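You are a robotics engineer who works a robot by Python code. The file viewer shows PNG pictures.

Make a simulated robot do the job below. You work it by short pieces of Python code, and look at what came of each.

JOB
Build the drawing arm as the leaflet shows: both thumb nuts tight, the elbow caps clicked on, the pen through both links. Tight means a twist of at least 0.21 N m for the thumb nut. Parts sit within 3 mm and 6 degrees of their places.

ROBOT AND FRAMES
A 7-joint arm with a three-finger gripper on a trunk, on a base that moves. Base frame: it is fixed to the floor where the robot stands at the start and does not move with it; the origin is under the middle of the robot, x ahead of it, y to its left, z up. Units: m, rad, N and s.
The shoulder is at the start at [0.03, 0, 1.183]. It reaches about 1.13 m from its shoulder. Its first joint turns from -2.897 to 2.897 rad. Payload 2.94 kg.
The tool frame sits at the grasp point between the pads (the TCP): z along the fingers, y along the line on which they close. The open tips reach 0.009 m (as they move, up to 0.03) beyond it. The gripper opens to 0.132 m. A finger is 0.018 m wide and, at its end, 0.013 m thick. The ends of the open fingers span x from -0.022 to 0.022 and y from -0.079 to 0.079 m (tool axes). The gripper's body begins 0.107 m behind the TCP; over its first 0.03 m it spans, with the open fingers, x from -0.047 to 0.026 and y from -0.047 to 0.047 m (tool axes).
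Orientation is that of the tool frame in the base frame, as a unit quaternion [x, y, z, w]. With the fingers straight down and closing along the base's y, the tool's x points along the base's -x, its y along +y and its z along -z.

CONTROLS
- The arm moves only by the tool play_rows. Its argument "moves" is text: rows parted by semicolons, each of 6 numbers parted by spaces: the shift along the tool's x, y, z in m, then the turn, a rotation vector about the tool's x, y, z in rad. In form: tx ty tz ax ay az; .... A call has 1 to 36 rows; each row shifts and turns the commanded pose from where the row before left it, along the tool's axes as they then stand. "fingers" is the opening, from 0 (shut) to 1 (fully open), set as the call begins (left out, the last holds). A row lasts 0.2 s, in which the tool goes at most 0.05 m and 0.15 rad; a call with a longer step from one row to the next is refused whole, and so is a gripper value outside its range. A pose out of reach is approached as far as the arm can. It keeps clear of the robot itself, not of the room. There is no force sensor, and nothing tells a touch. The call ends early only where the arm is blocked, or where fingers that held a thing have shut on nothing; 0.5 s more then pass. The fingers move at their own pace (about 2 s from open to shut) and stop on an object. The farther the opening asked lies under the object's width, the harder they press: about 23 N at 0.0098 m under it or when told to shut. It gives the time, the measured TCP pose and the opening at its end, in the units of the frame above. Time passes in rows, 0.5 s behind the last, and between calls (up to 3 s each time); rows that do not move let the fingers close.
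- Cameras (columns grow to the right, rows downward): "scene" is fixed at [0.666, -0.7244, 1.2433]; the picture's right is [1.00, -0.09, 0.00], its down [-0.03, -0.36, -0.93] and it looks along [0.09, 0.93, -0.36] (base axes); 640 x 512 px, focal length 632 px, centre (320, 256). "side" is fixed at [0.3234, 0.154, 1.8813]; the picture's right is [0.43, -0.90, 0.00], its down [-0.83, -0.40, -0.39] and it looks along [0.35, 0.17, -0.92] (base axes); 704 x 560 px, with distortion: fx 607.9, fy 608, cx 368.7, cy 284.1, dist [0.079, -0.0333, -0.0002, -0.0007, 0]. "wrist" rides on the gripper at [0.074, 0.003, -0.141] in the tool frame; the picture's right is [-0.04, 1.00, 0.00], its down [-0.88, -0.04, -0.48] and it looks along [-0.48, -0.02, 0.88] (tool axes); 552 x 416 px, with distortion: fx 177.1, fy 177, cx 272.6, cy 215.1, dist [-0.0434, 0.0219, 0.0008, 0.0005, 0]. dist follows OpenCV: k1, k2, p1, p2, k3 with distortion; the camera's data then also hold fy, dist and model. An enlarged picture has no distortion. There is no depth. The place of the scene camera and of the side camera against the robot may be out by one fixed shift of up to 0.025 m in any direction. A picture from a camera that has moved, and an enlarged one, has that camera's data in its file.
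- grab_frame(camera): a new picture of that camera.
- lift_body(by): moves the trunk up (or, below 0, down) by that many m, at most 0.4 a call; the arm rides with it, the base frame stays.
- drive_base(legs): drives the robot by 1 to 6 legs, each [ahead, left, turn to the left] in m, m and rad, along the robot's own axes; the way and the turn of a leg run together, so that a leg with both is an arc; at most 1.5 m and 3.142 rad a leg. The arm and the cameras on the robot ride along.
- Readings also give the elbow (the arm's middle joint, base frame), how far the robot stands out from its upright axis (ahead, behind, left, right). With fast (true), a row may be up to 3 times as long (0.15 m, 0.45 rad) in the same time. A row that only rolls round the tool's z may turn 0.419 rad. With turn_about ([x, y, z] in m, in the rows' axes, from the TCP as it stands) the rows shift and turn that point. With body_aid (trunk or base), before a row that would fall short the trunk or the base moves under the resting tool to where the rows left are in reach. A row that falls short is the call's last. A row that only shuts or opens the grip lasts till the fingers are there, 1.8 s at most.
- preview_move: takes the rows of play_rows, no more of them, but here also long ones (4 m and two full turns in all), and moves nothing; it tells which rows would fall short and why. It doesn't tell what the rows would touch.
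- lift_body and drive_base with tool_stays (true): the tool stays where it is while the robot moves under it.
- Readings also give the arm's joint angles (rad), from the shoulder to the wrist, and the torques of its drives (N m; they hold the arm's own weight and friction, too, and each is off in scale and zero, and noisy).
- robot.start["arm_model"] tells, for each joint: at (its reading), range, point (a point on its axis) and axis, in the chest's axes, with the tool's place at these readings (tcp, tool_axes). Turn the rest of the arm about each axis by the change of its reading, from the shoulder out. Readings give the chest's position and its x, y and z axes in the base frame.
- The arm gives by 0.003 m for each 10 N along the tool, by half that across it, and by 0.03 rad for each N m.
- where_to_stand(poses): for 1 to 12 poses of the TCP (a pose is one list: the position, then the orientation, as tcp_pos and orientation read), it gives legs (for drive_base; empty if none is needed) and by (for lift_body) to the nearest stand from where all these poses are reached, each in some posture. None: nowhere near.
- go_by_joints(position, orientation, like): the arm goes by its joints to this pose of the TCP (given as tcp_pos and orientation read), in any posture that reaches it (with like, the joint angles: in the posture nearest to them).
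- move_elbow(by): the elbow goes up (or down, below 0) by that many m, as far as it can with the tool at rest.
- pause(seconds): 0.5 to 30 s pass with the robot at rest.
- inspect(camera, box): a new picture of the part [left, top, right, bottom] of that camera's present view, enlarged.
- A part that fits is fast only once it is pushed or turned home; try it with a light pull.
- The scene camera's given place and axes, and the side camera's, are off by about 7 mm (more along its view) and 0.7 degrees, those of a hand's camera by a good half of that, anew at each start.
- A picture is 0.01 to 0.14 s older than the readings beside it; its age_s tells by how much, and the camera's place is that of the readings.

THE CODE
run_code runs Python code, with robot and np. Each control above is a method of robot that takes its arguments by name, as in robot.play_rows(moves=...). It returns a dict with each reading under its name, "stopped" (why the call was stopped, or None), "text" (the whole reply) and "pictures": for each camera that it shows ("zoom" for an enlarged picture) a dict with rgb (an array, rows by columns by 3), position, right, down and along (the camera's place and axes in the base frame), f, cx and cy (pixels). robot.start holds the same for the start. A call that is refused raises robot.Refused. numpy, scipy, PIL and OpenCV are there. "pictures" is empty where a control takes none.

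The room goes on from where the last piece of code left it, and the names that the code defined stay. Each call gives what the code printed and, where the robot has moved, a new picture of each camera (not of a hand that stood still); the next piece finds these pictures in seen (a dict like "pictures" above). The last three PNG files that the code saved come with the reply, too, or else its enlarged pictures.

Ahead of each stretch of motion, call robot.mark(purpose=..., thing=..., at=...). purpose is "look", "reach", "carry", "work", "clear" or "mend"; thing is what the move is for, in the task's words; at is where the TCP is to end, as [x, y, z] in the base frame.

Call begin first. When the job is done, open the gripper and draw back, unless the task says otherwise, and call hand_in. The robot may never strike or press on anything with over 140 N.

Request:
begin()

```text
The code runs in /workdir/runs/start0.
t: 0.0
tcp_pos: [0.4481, -0.0897, 1.0156]
orientation: [0.0, 1.0, 0.0, -0.001]
gripper_width: 0.132
joint angles: [0.215, -0.093, 0.62, 1.925, 0.002, 0.688, -0.216]
joint torques: [0.41, -17.35, -18.1, -11.99, -0.21, 0.09, 0.2]
elbow: [0.1568, -0.0285, 1.5808]
trunk travel left (down, up): [-0.246, 0.294]
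robot x, y, heading: [0.0002, 0.0001, 0.003]
stands out: [0.507, 0.27, 0.28, 0.27]
chest position: [0.0042, 0.0002, 1.1818]
chest axes: [[1.0, 0.0, -0.0032], [0.0, 1.0, -0.0004], [0.0032, 0.0004, 1.0]]
at 0 s; pictures: scene, wrist, side
```

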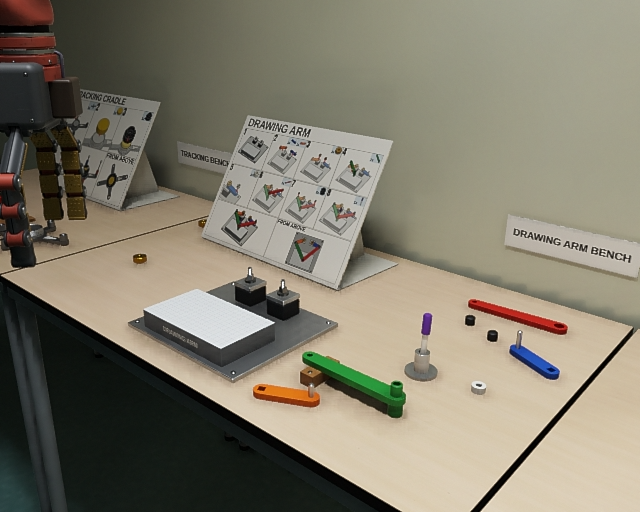

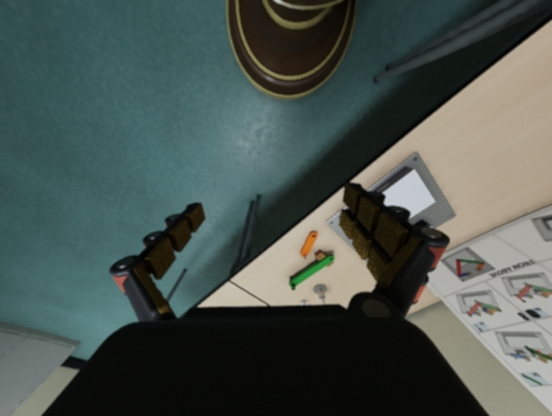

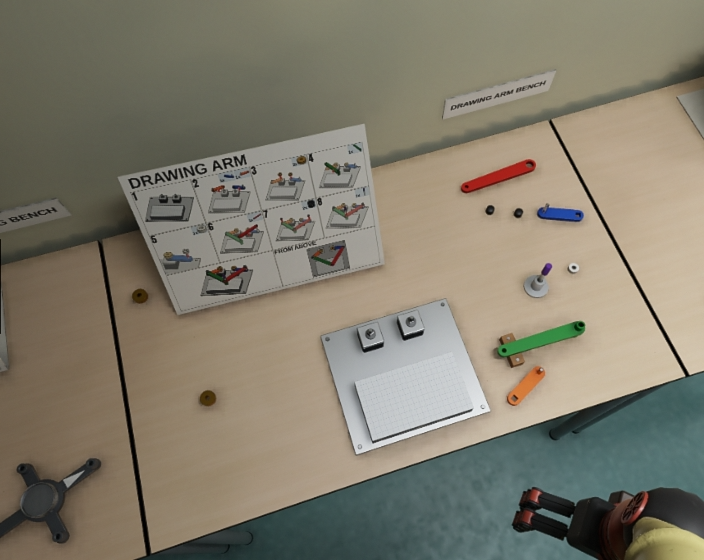

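```python
from PIL import Image
print(robot.start.keys())
print(robot.start['arm_model'])
def Z(cam,box,name=None):
    r=robot.inspect(camera=cam,box=box)
    p=r['pictures']['zoom']
    if name: Image.fromarray(p['rgb']).save(name)
    return p
p=Z('scene',[195,105,405,295],'a.png')
print({k:(v if k!='rgb' else v.shape) for k,v in p.items()})
p=Z('side',[110,115,390,320],'b.png')
print({k:(v if k!='rgb' else v.shape) for k,v in p.items()})
```

```text
dict_keys(['stopped', 'text', 't', 'tcp_pos', 'orientation', 'gripper_width', 'joint angles', 'joint torques', 'elbow', 'trunk travel left (down, up)', 'robot x, y, heading', 'stands out', 'chest position', 'chest axes', 'pictures', 'arm_model'])
{'at': [0.21502, -0.09163, 0.61959, 1.92457, 0.00105, 0.68714, -0.2159], 'range': [[-2.86234, 2.86234], [-1.46608, 2.05949], [-0.45379, 1.65806], [0.03491, 2.56563], [-2.86234, 2.86234], [-2.00713, 2.00713], [-3.00197, 3.00197]], 'point': [[0.0268, -0.0004, -0.1768], [0.0262, -0.0004, 0.0012], [0.0055, 0.0038, 0.2238], [0.15, -0.0279, 0.3964], [0.2637, -0.0527, 0.3213], [0.4388, -0.0907, 0.1052], [0.4392, -0.0906, 0.0352]], 'axis': [[0.0032, 0.0004, -1.0], [0.2133, 0.977, 0.0011], [0.2133, 0.977, 0.0011], [0.2133, 0.977, 0.0011], [0.6238, -0.1354, -0.7698], [0.2141, 0.9768, 0.0017], [0.0055, 0.0005, -1.0]], 'slides': [False, False, False, False, False, False, False], 'tcp': [0.4403, -0.0905, -0.1628], 'tool_axes': [[-1.0, -0.0001, -0.0055], [-0.0001, 1.0, 0.0005], [0.0055, 0.0005, -1.0]]}
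{'position': array([ 0.666 , -0.7244,  1.2433]), 'right': array([ 0.9956, -0.0939,  0.    ]), 'down': array([-0.0337, -0.3576, -0.9333]), 'along': array([ 0.0876,  0.9291, -0.3592]), 'f': 1703.1, 'cx': 373.9, 'cy': 406.9, 'age_s': 0.08, 'rgb': (512, 640, 3)}
{'position': array([0.3234, 0.154 , 1.8813]), 'right': array([ 0.4318, -0.902 ,  0.    ]), 'down': array([-0.8319, -0.3983, -0.3864]), 'along': array([ 0.3486,  0.1669, -0.9223]), 'f': 1548.1, 'cx': 649.6, 'cy': 449.8, 'age_s': 0.107, 'rgb': (563, 704, 3)}
at 0 s; pictures: a.png, b.png
```

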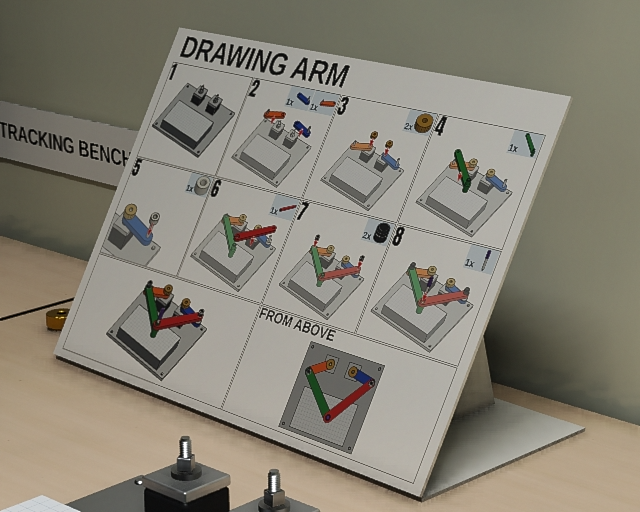

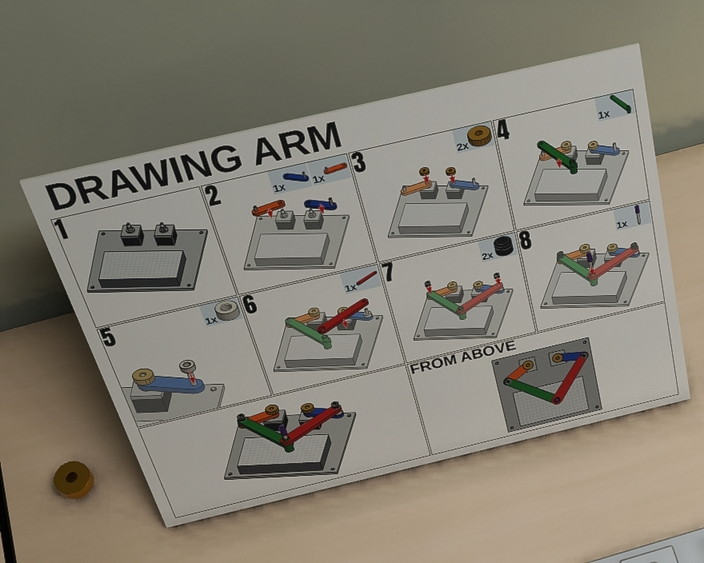

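```python
def ZZ(cam,boxes,name,cols=2):
    ims=[Z(cam,b)['rgb'] for b in boxes]
    h=max(i.shape[0] for i in ims); w=max(i.shape[1] for i in ims)
    rows=(len(ims)+cols-1)//cols
    out=np.zeros((rows*h,cols*w,3),np.uint8)
    for k,i in enumerate(ims):
        out[(k//cols)*h:(k//cols)*h+i.shape[0],(k%cols)*w:(k%cols)*w+i.shape[1]]=i
    Image.fromarray(out).save(name)
def bx(x,y,w,h=None):
    h=h or w*0.8
    return [x-w/2,y-h/2,x+w/2,y+h/2]
ZZ('side',[bx(168,205,75),bx(228,192,75),bx(283,180,75),bx(340,168,75)],'a.png')
ZZ('side',[bx(183,250,75),bx(240,236,75),bx(293,222,75),bx(347,210,75)],'b.png')
ZZ('side',[bx(227,280,80),bx(328,258,70)],'c.png')
```

```text
at 0 s; pictures: a.png, b.png, c.png
```

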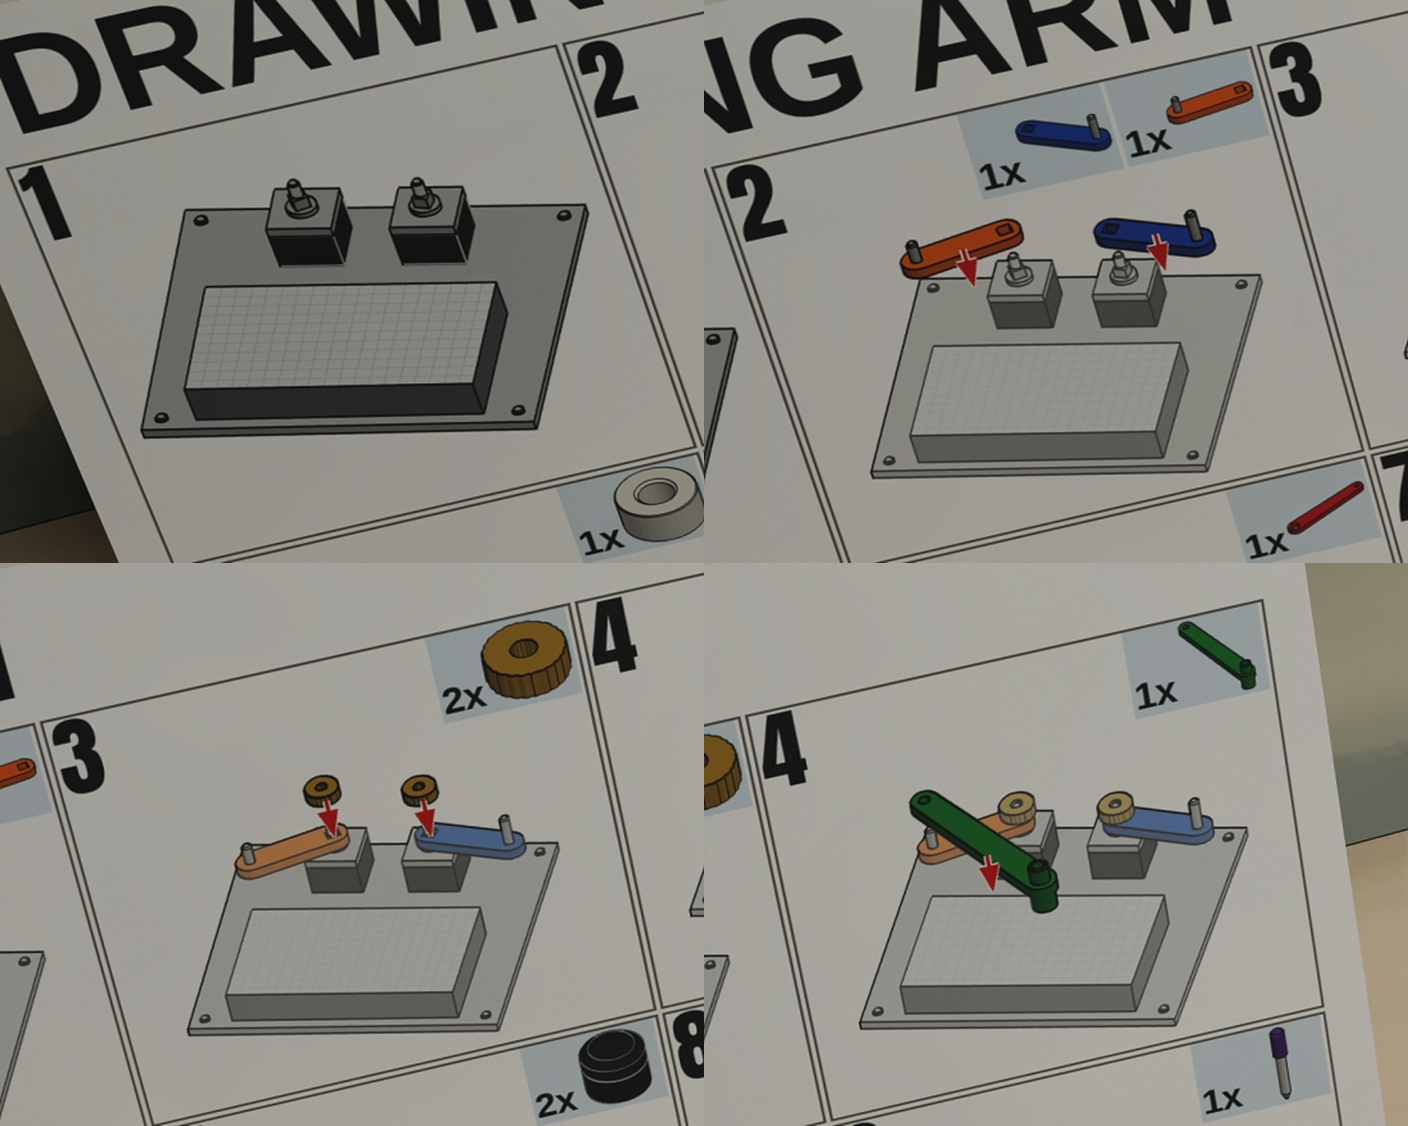

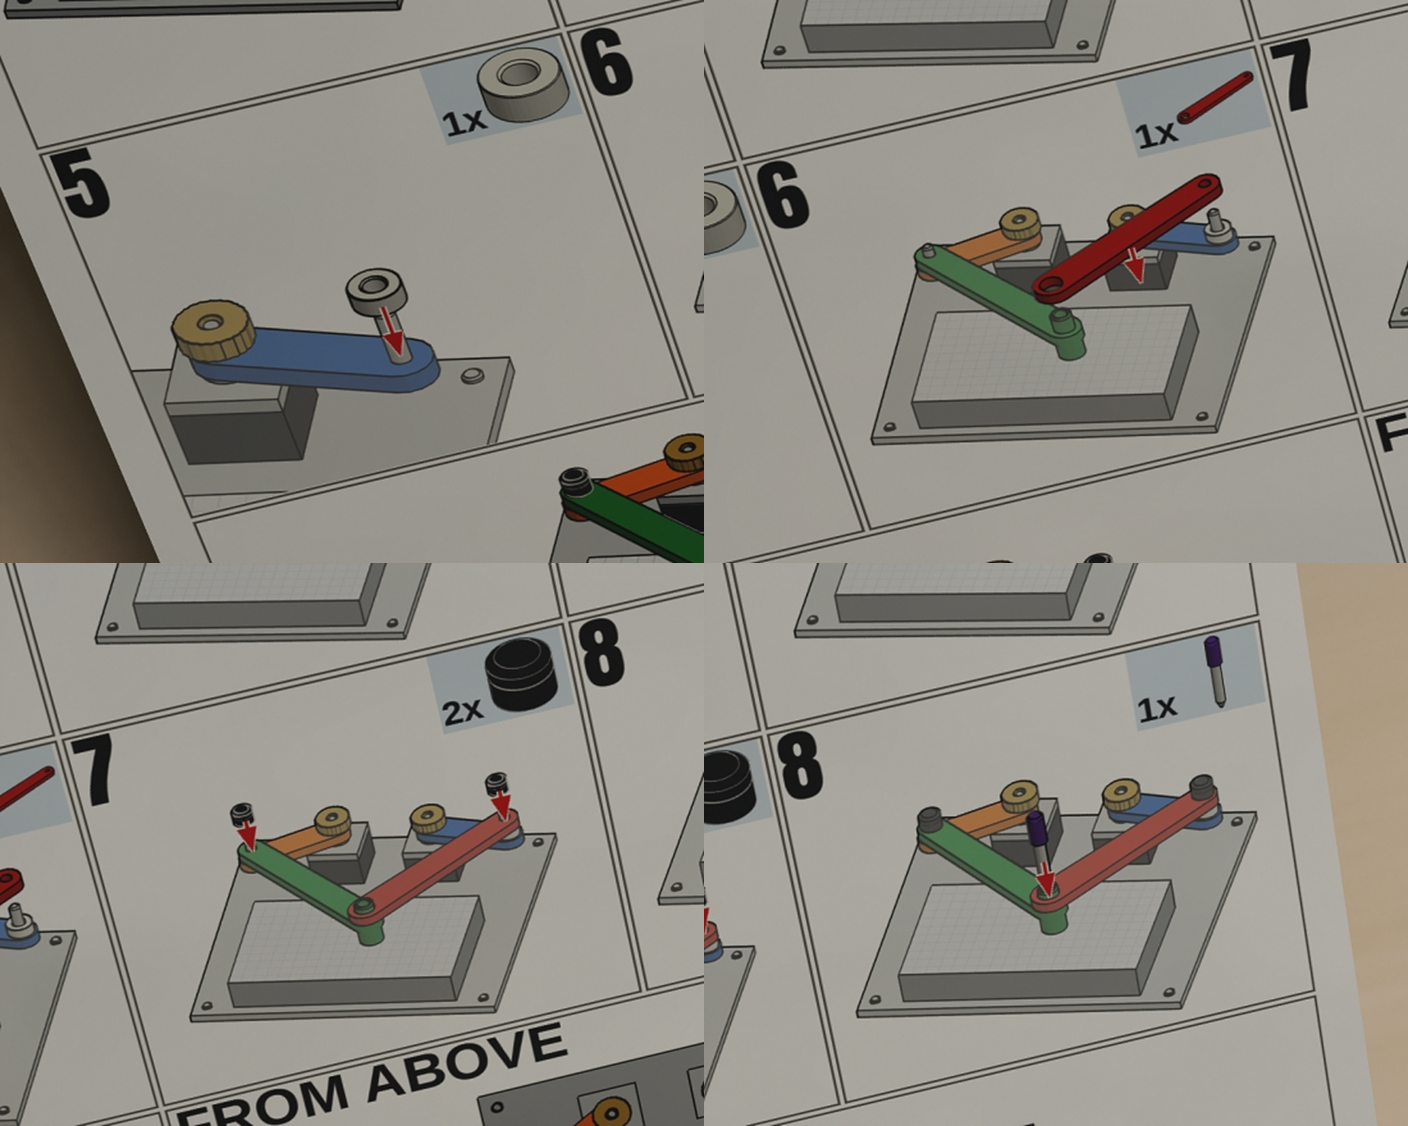

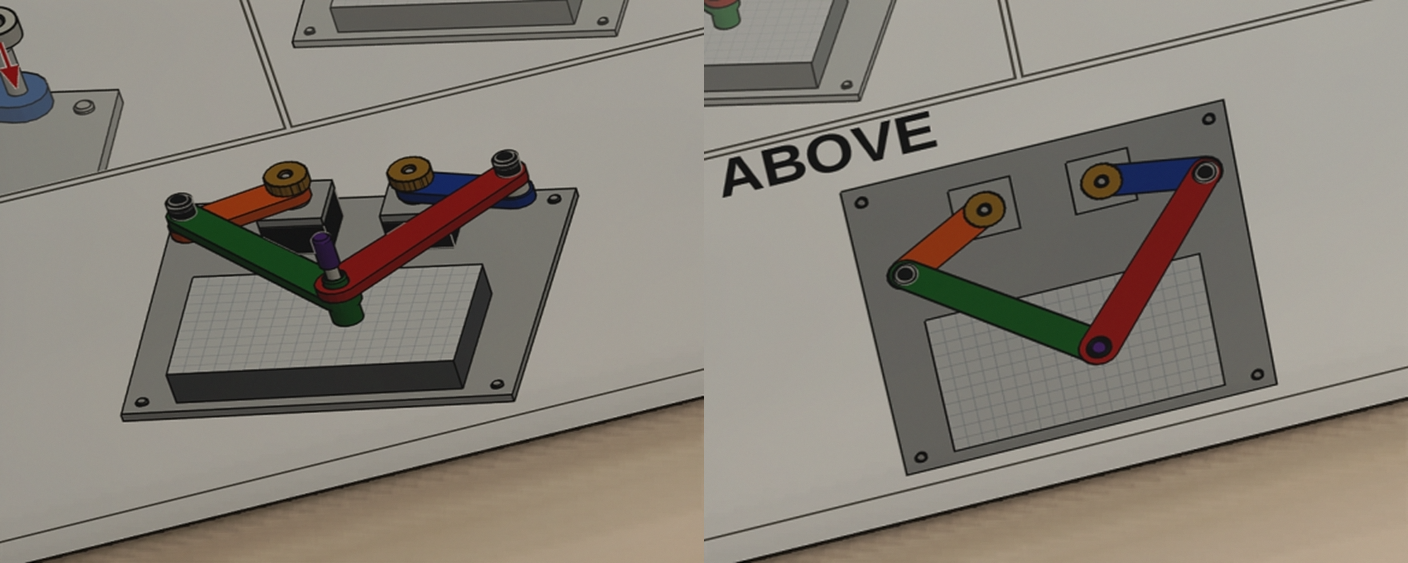

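```python
ZZ('side',[bx(392,330,90),bx(527,380,80),bx(540,340,110),bx(552,278,80)],'a.png')
ZZ('side',[bx(530,208,120),bx(498,178,100),bx(207,398,60),bx(140,296,60)],'b.png')
ZZ('scene',[bx(268,292,90),bx(330,385,170),bx(450,355,120),bx(515,335,130)],'c.png')
```

```text
at 0 s; pictures: a.png, b.png, c.png
```

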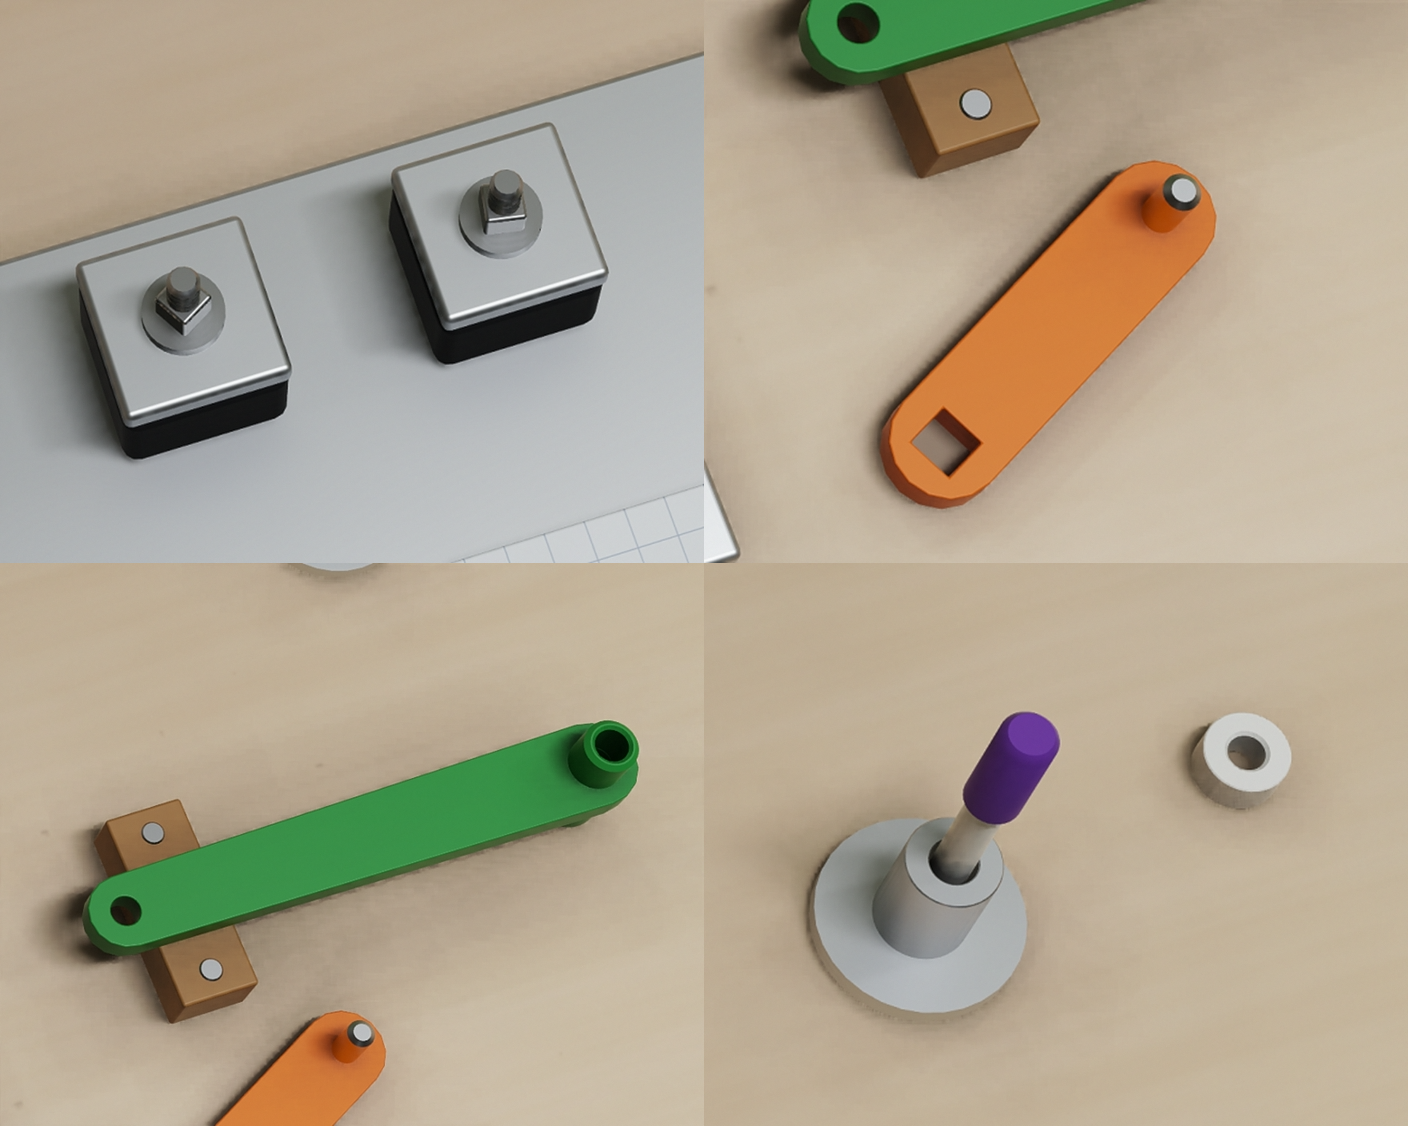

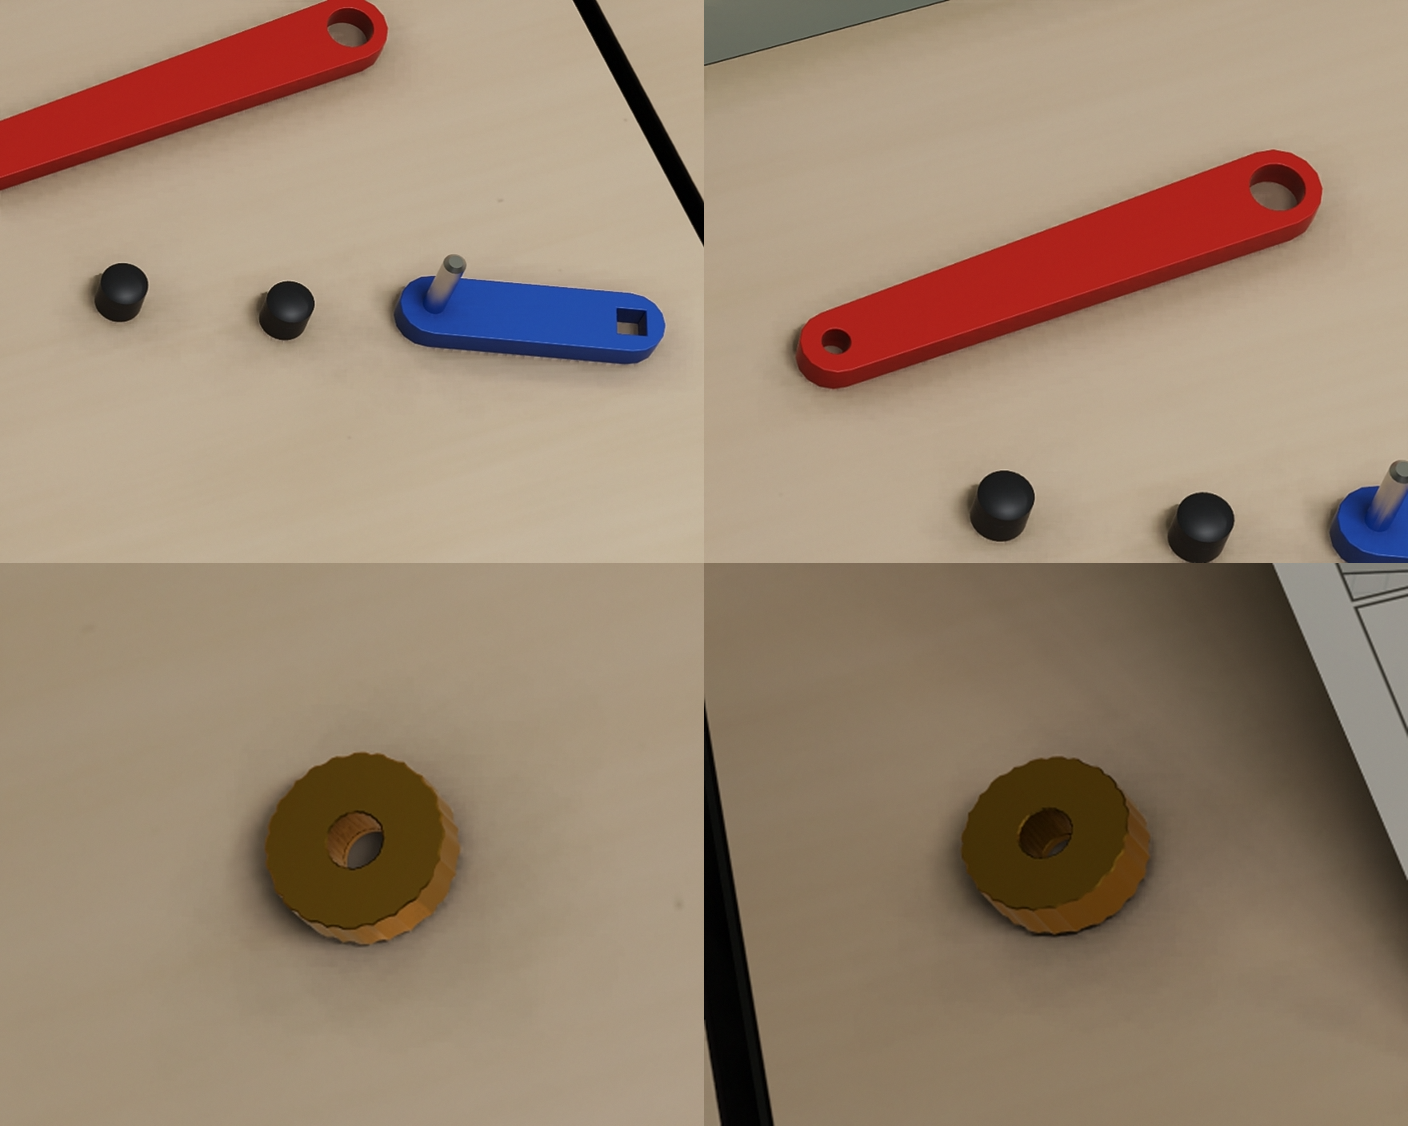

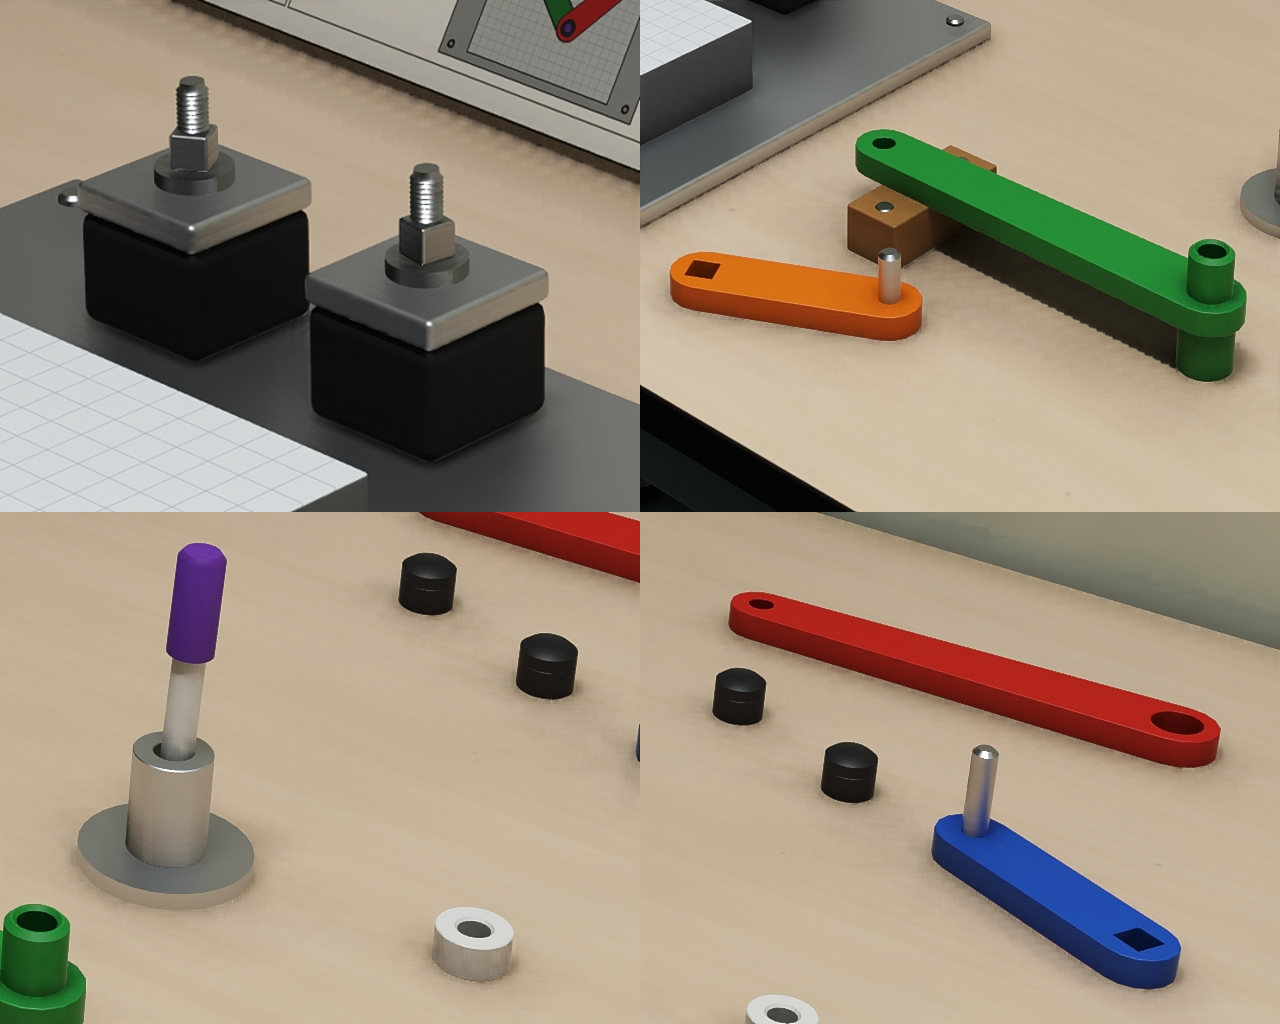

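```python
ZZ('scene',[bx(70,190,200),bx(45,220,110)],'a.png')
ZZ('side',[bx(590,505,180),bx(545,510,80)],'b.png')
ZZ('wrist',[bx(160,255,150,113),bx(390,245,170,128),bx(315,265,90,68),bx(400,195,130,98)],'c.png')
print(robot.start['pictures']['wrist'].keys())
print({k:(v if k!='rgb' else v.shape) for k,v in robot.start['pictures']['wrist'].items()})
```

```text
Traceback (most recent call last):
  File "code4", line 2, in <module>
    ZZ('scene',[bx(70,190,200),bx(45,220,110)],'a.png')
    ~~^^^^^^^^^^^^^^^^^^^^^^^^^^^^^^^^^^^^^^^^^^^^^^^^^
  File "code2", line 3, in ZZ
    ims=[Z(cam,b)['rgb'] for b in boxes]
         ~^^^^^^^
  File "code1", line 6, in Z
    r=robot.inspect(camera=cam,box=box)
Refused: -30.0 is not a number from 0 to 640
at 0 s; pictures: none, as the robot has not moved
```

```python
SZ={'scene':(640,512),'side':(704,560),'wrist':(552,416)}
def Z(cam,box,name=None):
    W,H=SZ[cam]; b=list(map(float,box))
    if b[0]<0: b[2]-=b[0]; b[0]=0
    if b[1]<0: b[3]-=b[1]; b[1]=0
    if b[2]>W: b[0]-=b[2]-W; b[2]=W
    if b[3]>H: b[1]-=b[3]-H; b[3]=H
    r=robot.inspect(camera=cam,box=b)
    p=r['pictures']['zoom']; p['cam']=cam
    if name: Image.fromarray(p['rgb']).save(name)
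    return p
ZZ('scene',[bx(70,190,200),bx(45,220,110)],'a.png')
ZZ('side',[bx(590,505,180),bx(545,510,80)],'b.png')
ZZ('wrist',[bx(160,255,150,113),bx(390,245,170,128),bx(315,265,90,68),bx(400,195,130,98)],'c.png')
print({k:(v if k!='rgb' else v.shape) for k,v in robot.start['pictures']['wrist'].items()})
```

```text
{'position': array([ 0.3723, -0.087 ,  1.1572]), 'right': array([ 4.270e-02,  9.991e-01, -9.000e-04]), 'down': array([ 0.8797, -0.0372,  0.4741]), 'along': array([ 0.4736, -0.021 , -0.8805]), 'f': 177.1, 'cx': 272.6, 'cy': 215.1, 'fy': 177.0, 'dist': array([-0.0434,  0.0219,  0.0008,  0.0005,  0.    ]), 'model': 'radial', 'age_s': 0.079, 'rgb': (416, 552, 3)}
at 0 s; pictures: a.png, b.png, c.png
```

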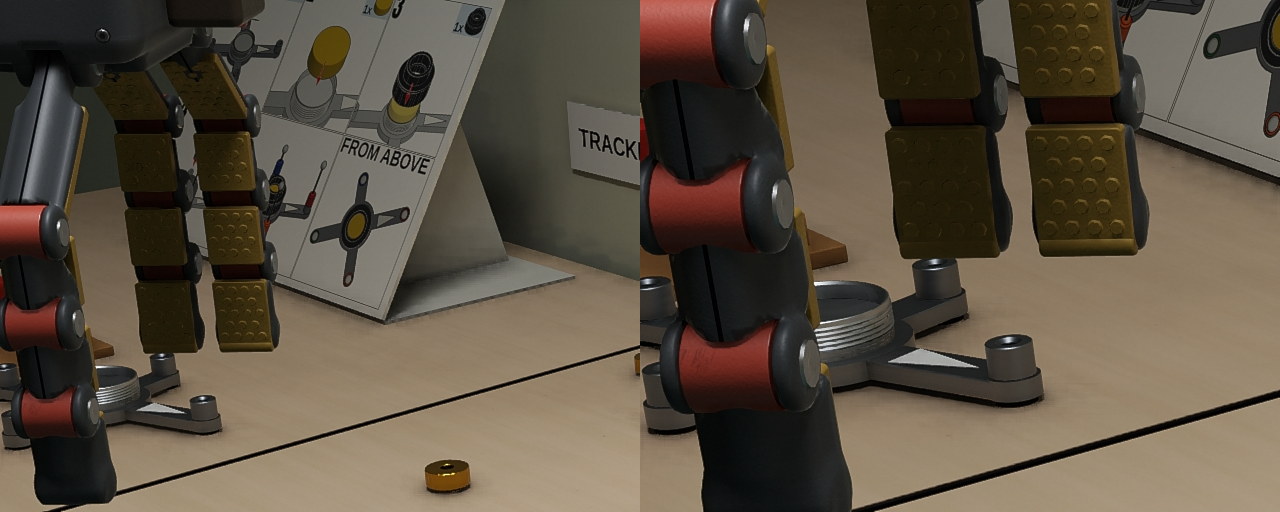

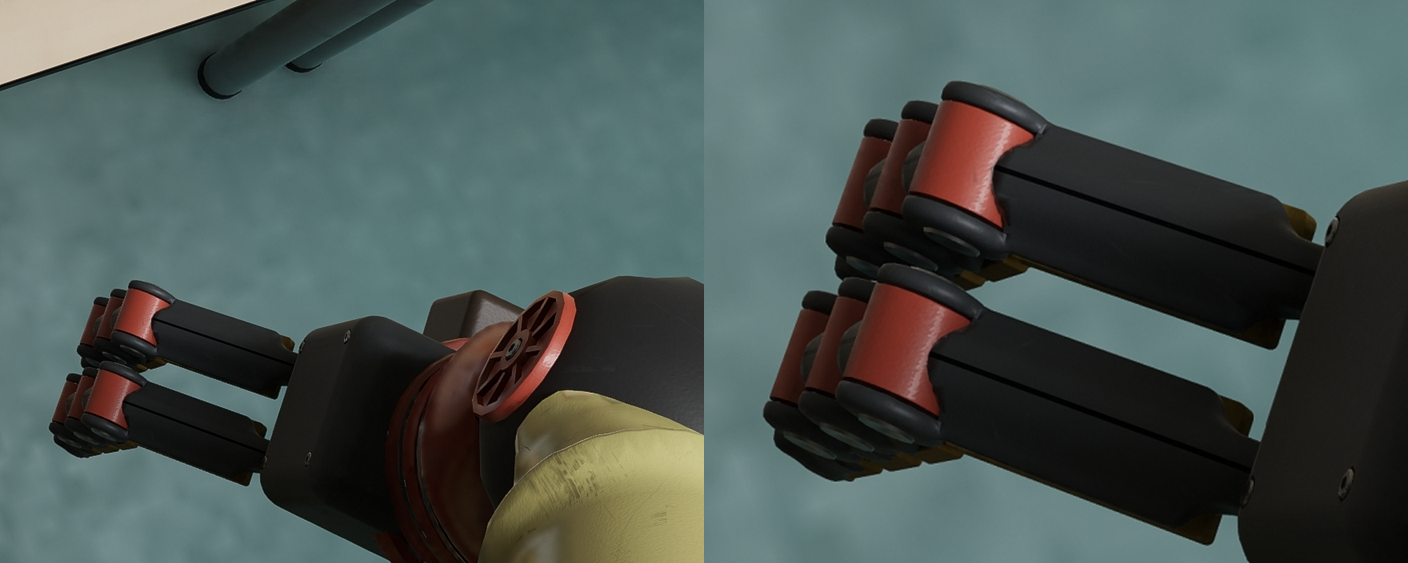

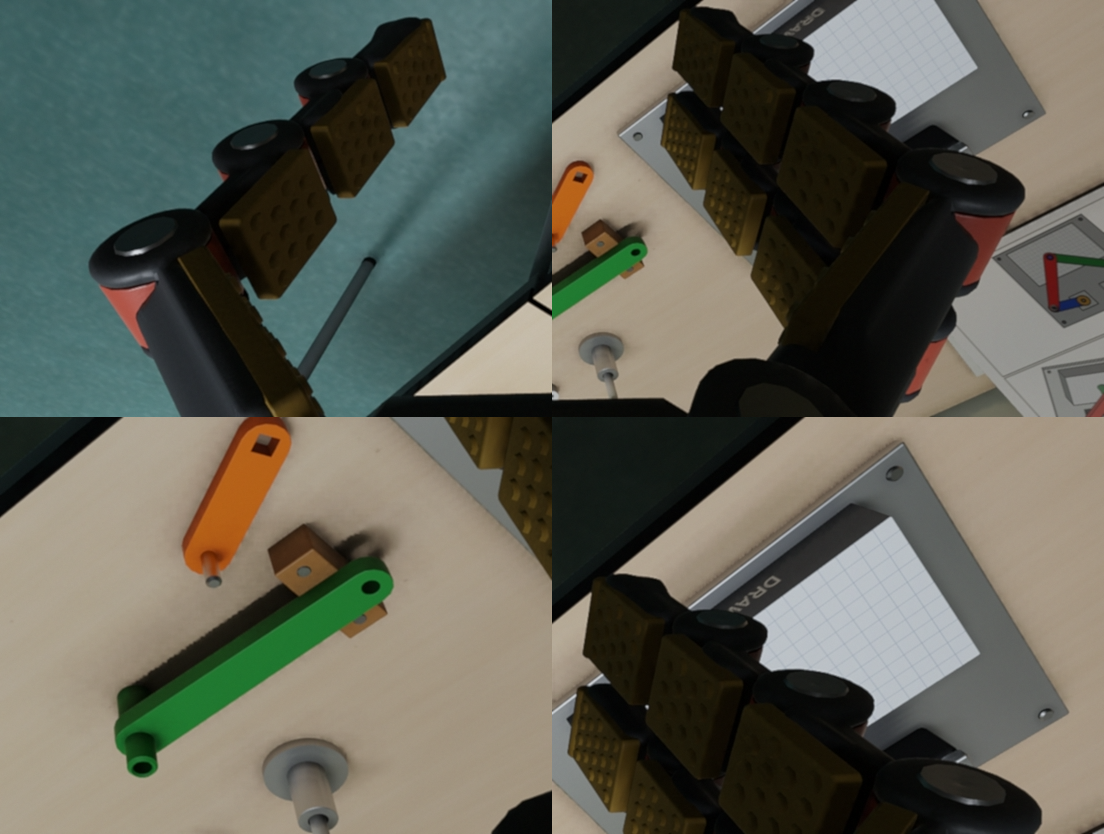

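```python
import cv2, scipy
from scipy.spatial.transform import Rotation as Rot
from scipy.optimize import least_squares
from scipy import ndimage
np.set_printoptions(precision=4,suppress=True,linewidth=160)
P0=robot.start['pictures']
def Rof(p):
    M=np.array([p['right'],p['down'],p['along']]).T
    u,s,vt=np.linalg.svd(M); return u@vt
def norm_px(p,uv):
    uv=np.array(uv,float).reshape(-1,2)
    if 'dist' in p:
        K=np.array([[p['f'],0,p['cx']],[0,p.get('fy',p['f']),p['cy']],[0,0,1]])
        return cv2.undistortPoints(uv.reshape(-1,1,2),K,np.array(p['dist'])).reshape(-1,2)
    return (uv-[p['cx'],p['cy']])/p['f']
def px_of(p,n):
    n=np.array(n,float).reshape(-1,2)
    if 'dist' in p:
        K=np.array([[p['f'],0,p['cx']],[0,p.get('fy',p['f']),p['cy']],[0,0,1]])
        return cv2.projectPoints(np.c_[n,np.ones(len(n))],np.zeros(3),np.zeros(3),K,np.array(p['dist']))[0].reshape(-1,2)
    return n*p['f']+[p['cx'],p['cy']]
def tri(rays):
    A=np.zeros((3,3));b=np.zeros(3)
    for o,d in rays:
        d=d/np.linalg.norm(d);M=np.eye(3)-np.outer(d,d);A+=M;b+=M@o
    X=np.linalg.solve(A,b)
    return X,[np.linalg.norm(np.cross(X-o,d/np.linalg.norm(d))) for o,d in rays]
def ray0(p,uv):
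    n=norm_px(p,uv)[0]; return np.array(p['position']),Rof(p)@np.r_[n,1]
co={'shL':((250,267),(370.5,330)),'shR':((283,280),(411.5,317.5)),'opin':((311,384),(541.5,369.5)),'ohole':((262,388.5),(514.5,398)),
'ghole':((309.5,355),(504.5,350.5)),'gboss':((397,383.5),(580.5,324.5)),'spacer':((479,385),(574,267.5)),'pen':((428,314.5),(549,266)),
'bpin':((520,331.5),(547.5,205)),'bhole':((551,370),(577.7,215)),'rs':((474.5,301.7),(466.8,186.5)),'rb':((559,326),(529.5,164.5)),
'cap1':((470.5,317),(491,208.5)),'cap2':((493,332.5),(519.3,211.5)),'nut1':((139.7,256.5),(207.3,397.6)),
'pA':((143.5,307),(355,381)),'pB':((199.5,289),(453,353)),'pC':((274.5,322.5),(473,409)),'pD':((221,348),(371,441)),
'lTL':((248,114.5),(117,176.5)),'lTR':((393,140),(365,123.5)),'lBR':((338,290),(384,265))}
X0={}
for k,(a,b) in co.items():
    X,e=tri([ray0(P0['scene'],a),ray0(P0['side'],b)]);X0[k]=X;print(k,X,np.round(e[0]*2000,1))
```

```text
shL [0.6405 0.3022 0.8304] 0.0
shR [0.6955 0.245  0.8279] 0.1
opin [ 0.7216 -0.007   0.7849] 0.2
ohole [0.6564 0.017  0.7664] 0.7
ghole [0.7255 0.0665 0.7864] 0.0
gboss [ 0.8289 -0.041   0.8006] 0.9
spacer [0.955  0.0014 0.7642] 0.5
pen [0.8912 0.055  0.8485] 0.7
bpin [1.0492 0.0977 0.792 ] 1.6
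bhole [1.0726 0.0324 0.7629] 1.5
rs [1.0366 0.265  0.7646] 3.1
rb [1.1463 0.1644 0.7626] 2.8
cap1 [1.0072 0.1991 0.7681] 2.0
cap2 [1.0262 0.1437 0.7672] 1.9
nut1 [0.4117 0.5216 0.7745] 3.6
pA [0.5051 0.2751 0.7925] 96.2
pB [0.6078 0.1414 0.8793] 81.4
pC [0.6355 0.0852 0.8185] 86.5
pD [0.5345 0.2336 0.6993] 106.6
lTL [0.6403 0.7586 1.0252] 1.9
lTR [0.9146 0.4443 1.0205] 1.4
lBR [0.7999 0.3473 0.7592] 2.1
at 0 s; pictures: none, as the robot has not moved
```

```python
co.update({'pA':((143.5,307),(371,441)),'pB':((199.5,289),(355,381)),'pC':((274.5,322.5),(453,353)),'pD':((221,348),(473,409)),
 'sA':((136,322.5),(360,447)),'sC':((330,322.5),(443,303)),'sD':((232.5,374),(483.5,407)),'sB':((233,284),(327,339))})
from PIL import ImageDraw
def crop_at(p,uv,half,out=320):
    # returns an enlarged crop and the map from crop px to picture px
    s=2*half/out
    M=np.array([[s,0,uv[0]-s*out/2],[0,s,uv[1]-s*out/2]])
    im=cv2.warpAffine(p['rgb'],M,(out,out),flags=cv2.INTER_CUBIC|cv2.WARP_INVERSE_MAP)
    return im,M
def montage(ims,name,cols=4,labels=None,ticks=True):
    h,w=ims[0].shape[:2];rows=(len(ims)+cols-1)//cols
    out=Image.new('RGB',(cols*w,rows*h))
    for k,i in enumerate(ims):
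        I=Image.fromarray(i);d=ImageDraw.Draw(I)
        if labels: d.text((3,3),labels[k],fill=(255,255,0))
        if ticks:
            for a in (-1,1):
                d.line([w/2+a*4,h/2,w/2+a*12,h/2],fill=(255,0,255));d.line([w/2,h/2+a*4,w/2,h/2+a*12],fill=(255,0,255))
        out.paste(I,((k%cols)*w,(k//cols)*h))
    out.save(name)
def zoom6(cam,uv,k=6):
    W,H=SZ[cam]; return Z(cam,bx(uv[0],uv[1],W/k,H/k))
names=['shL','shR','opin','ohole','ghole','gboss','spacer','pen','bpin','bhole','rs','rb','nut1','pA','pB','pC','pD','lTL','lTR','lBR']
ZS={};UV={}
for ci,cam in enumerate(['scene','side']):
    ims=[]
    for k in names:
        p=zoom6(cam,co[k][ci],12);ZS[cam,k]=p
        UV[cam,k]=px_of(p,norm_px(P0[cam],co[k][ci]))[0]
        ims.append(crop_at(p,UV[cam,k],80,320)[0])
    montage(ims,cam+'.png',5,names)
print(p['f'],p['rgb'].shape)
```

```text
7312.4 (563, 704, 3)
at 0 s; pictures: scene.png, side.png
```

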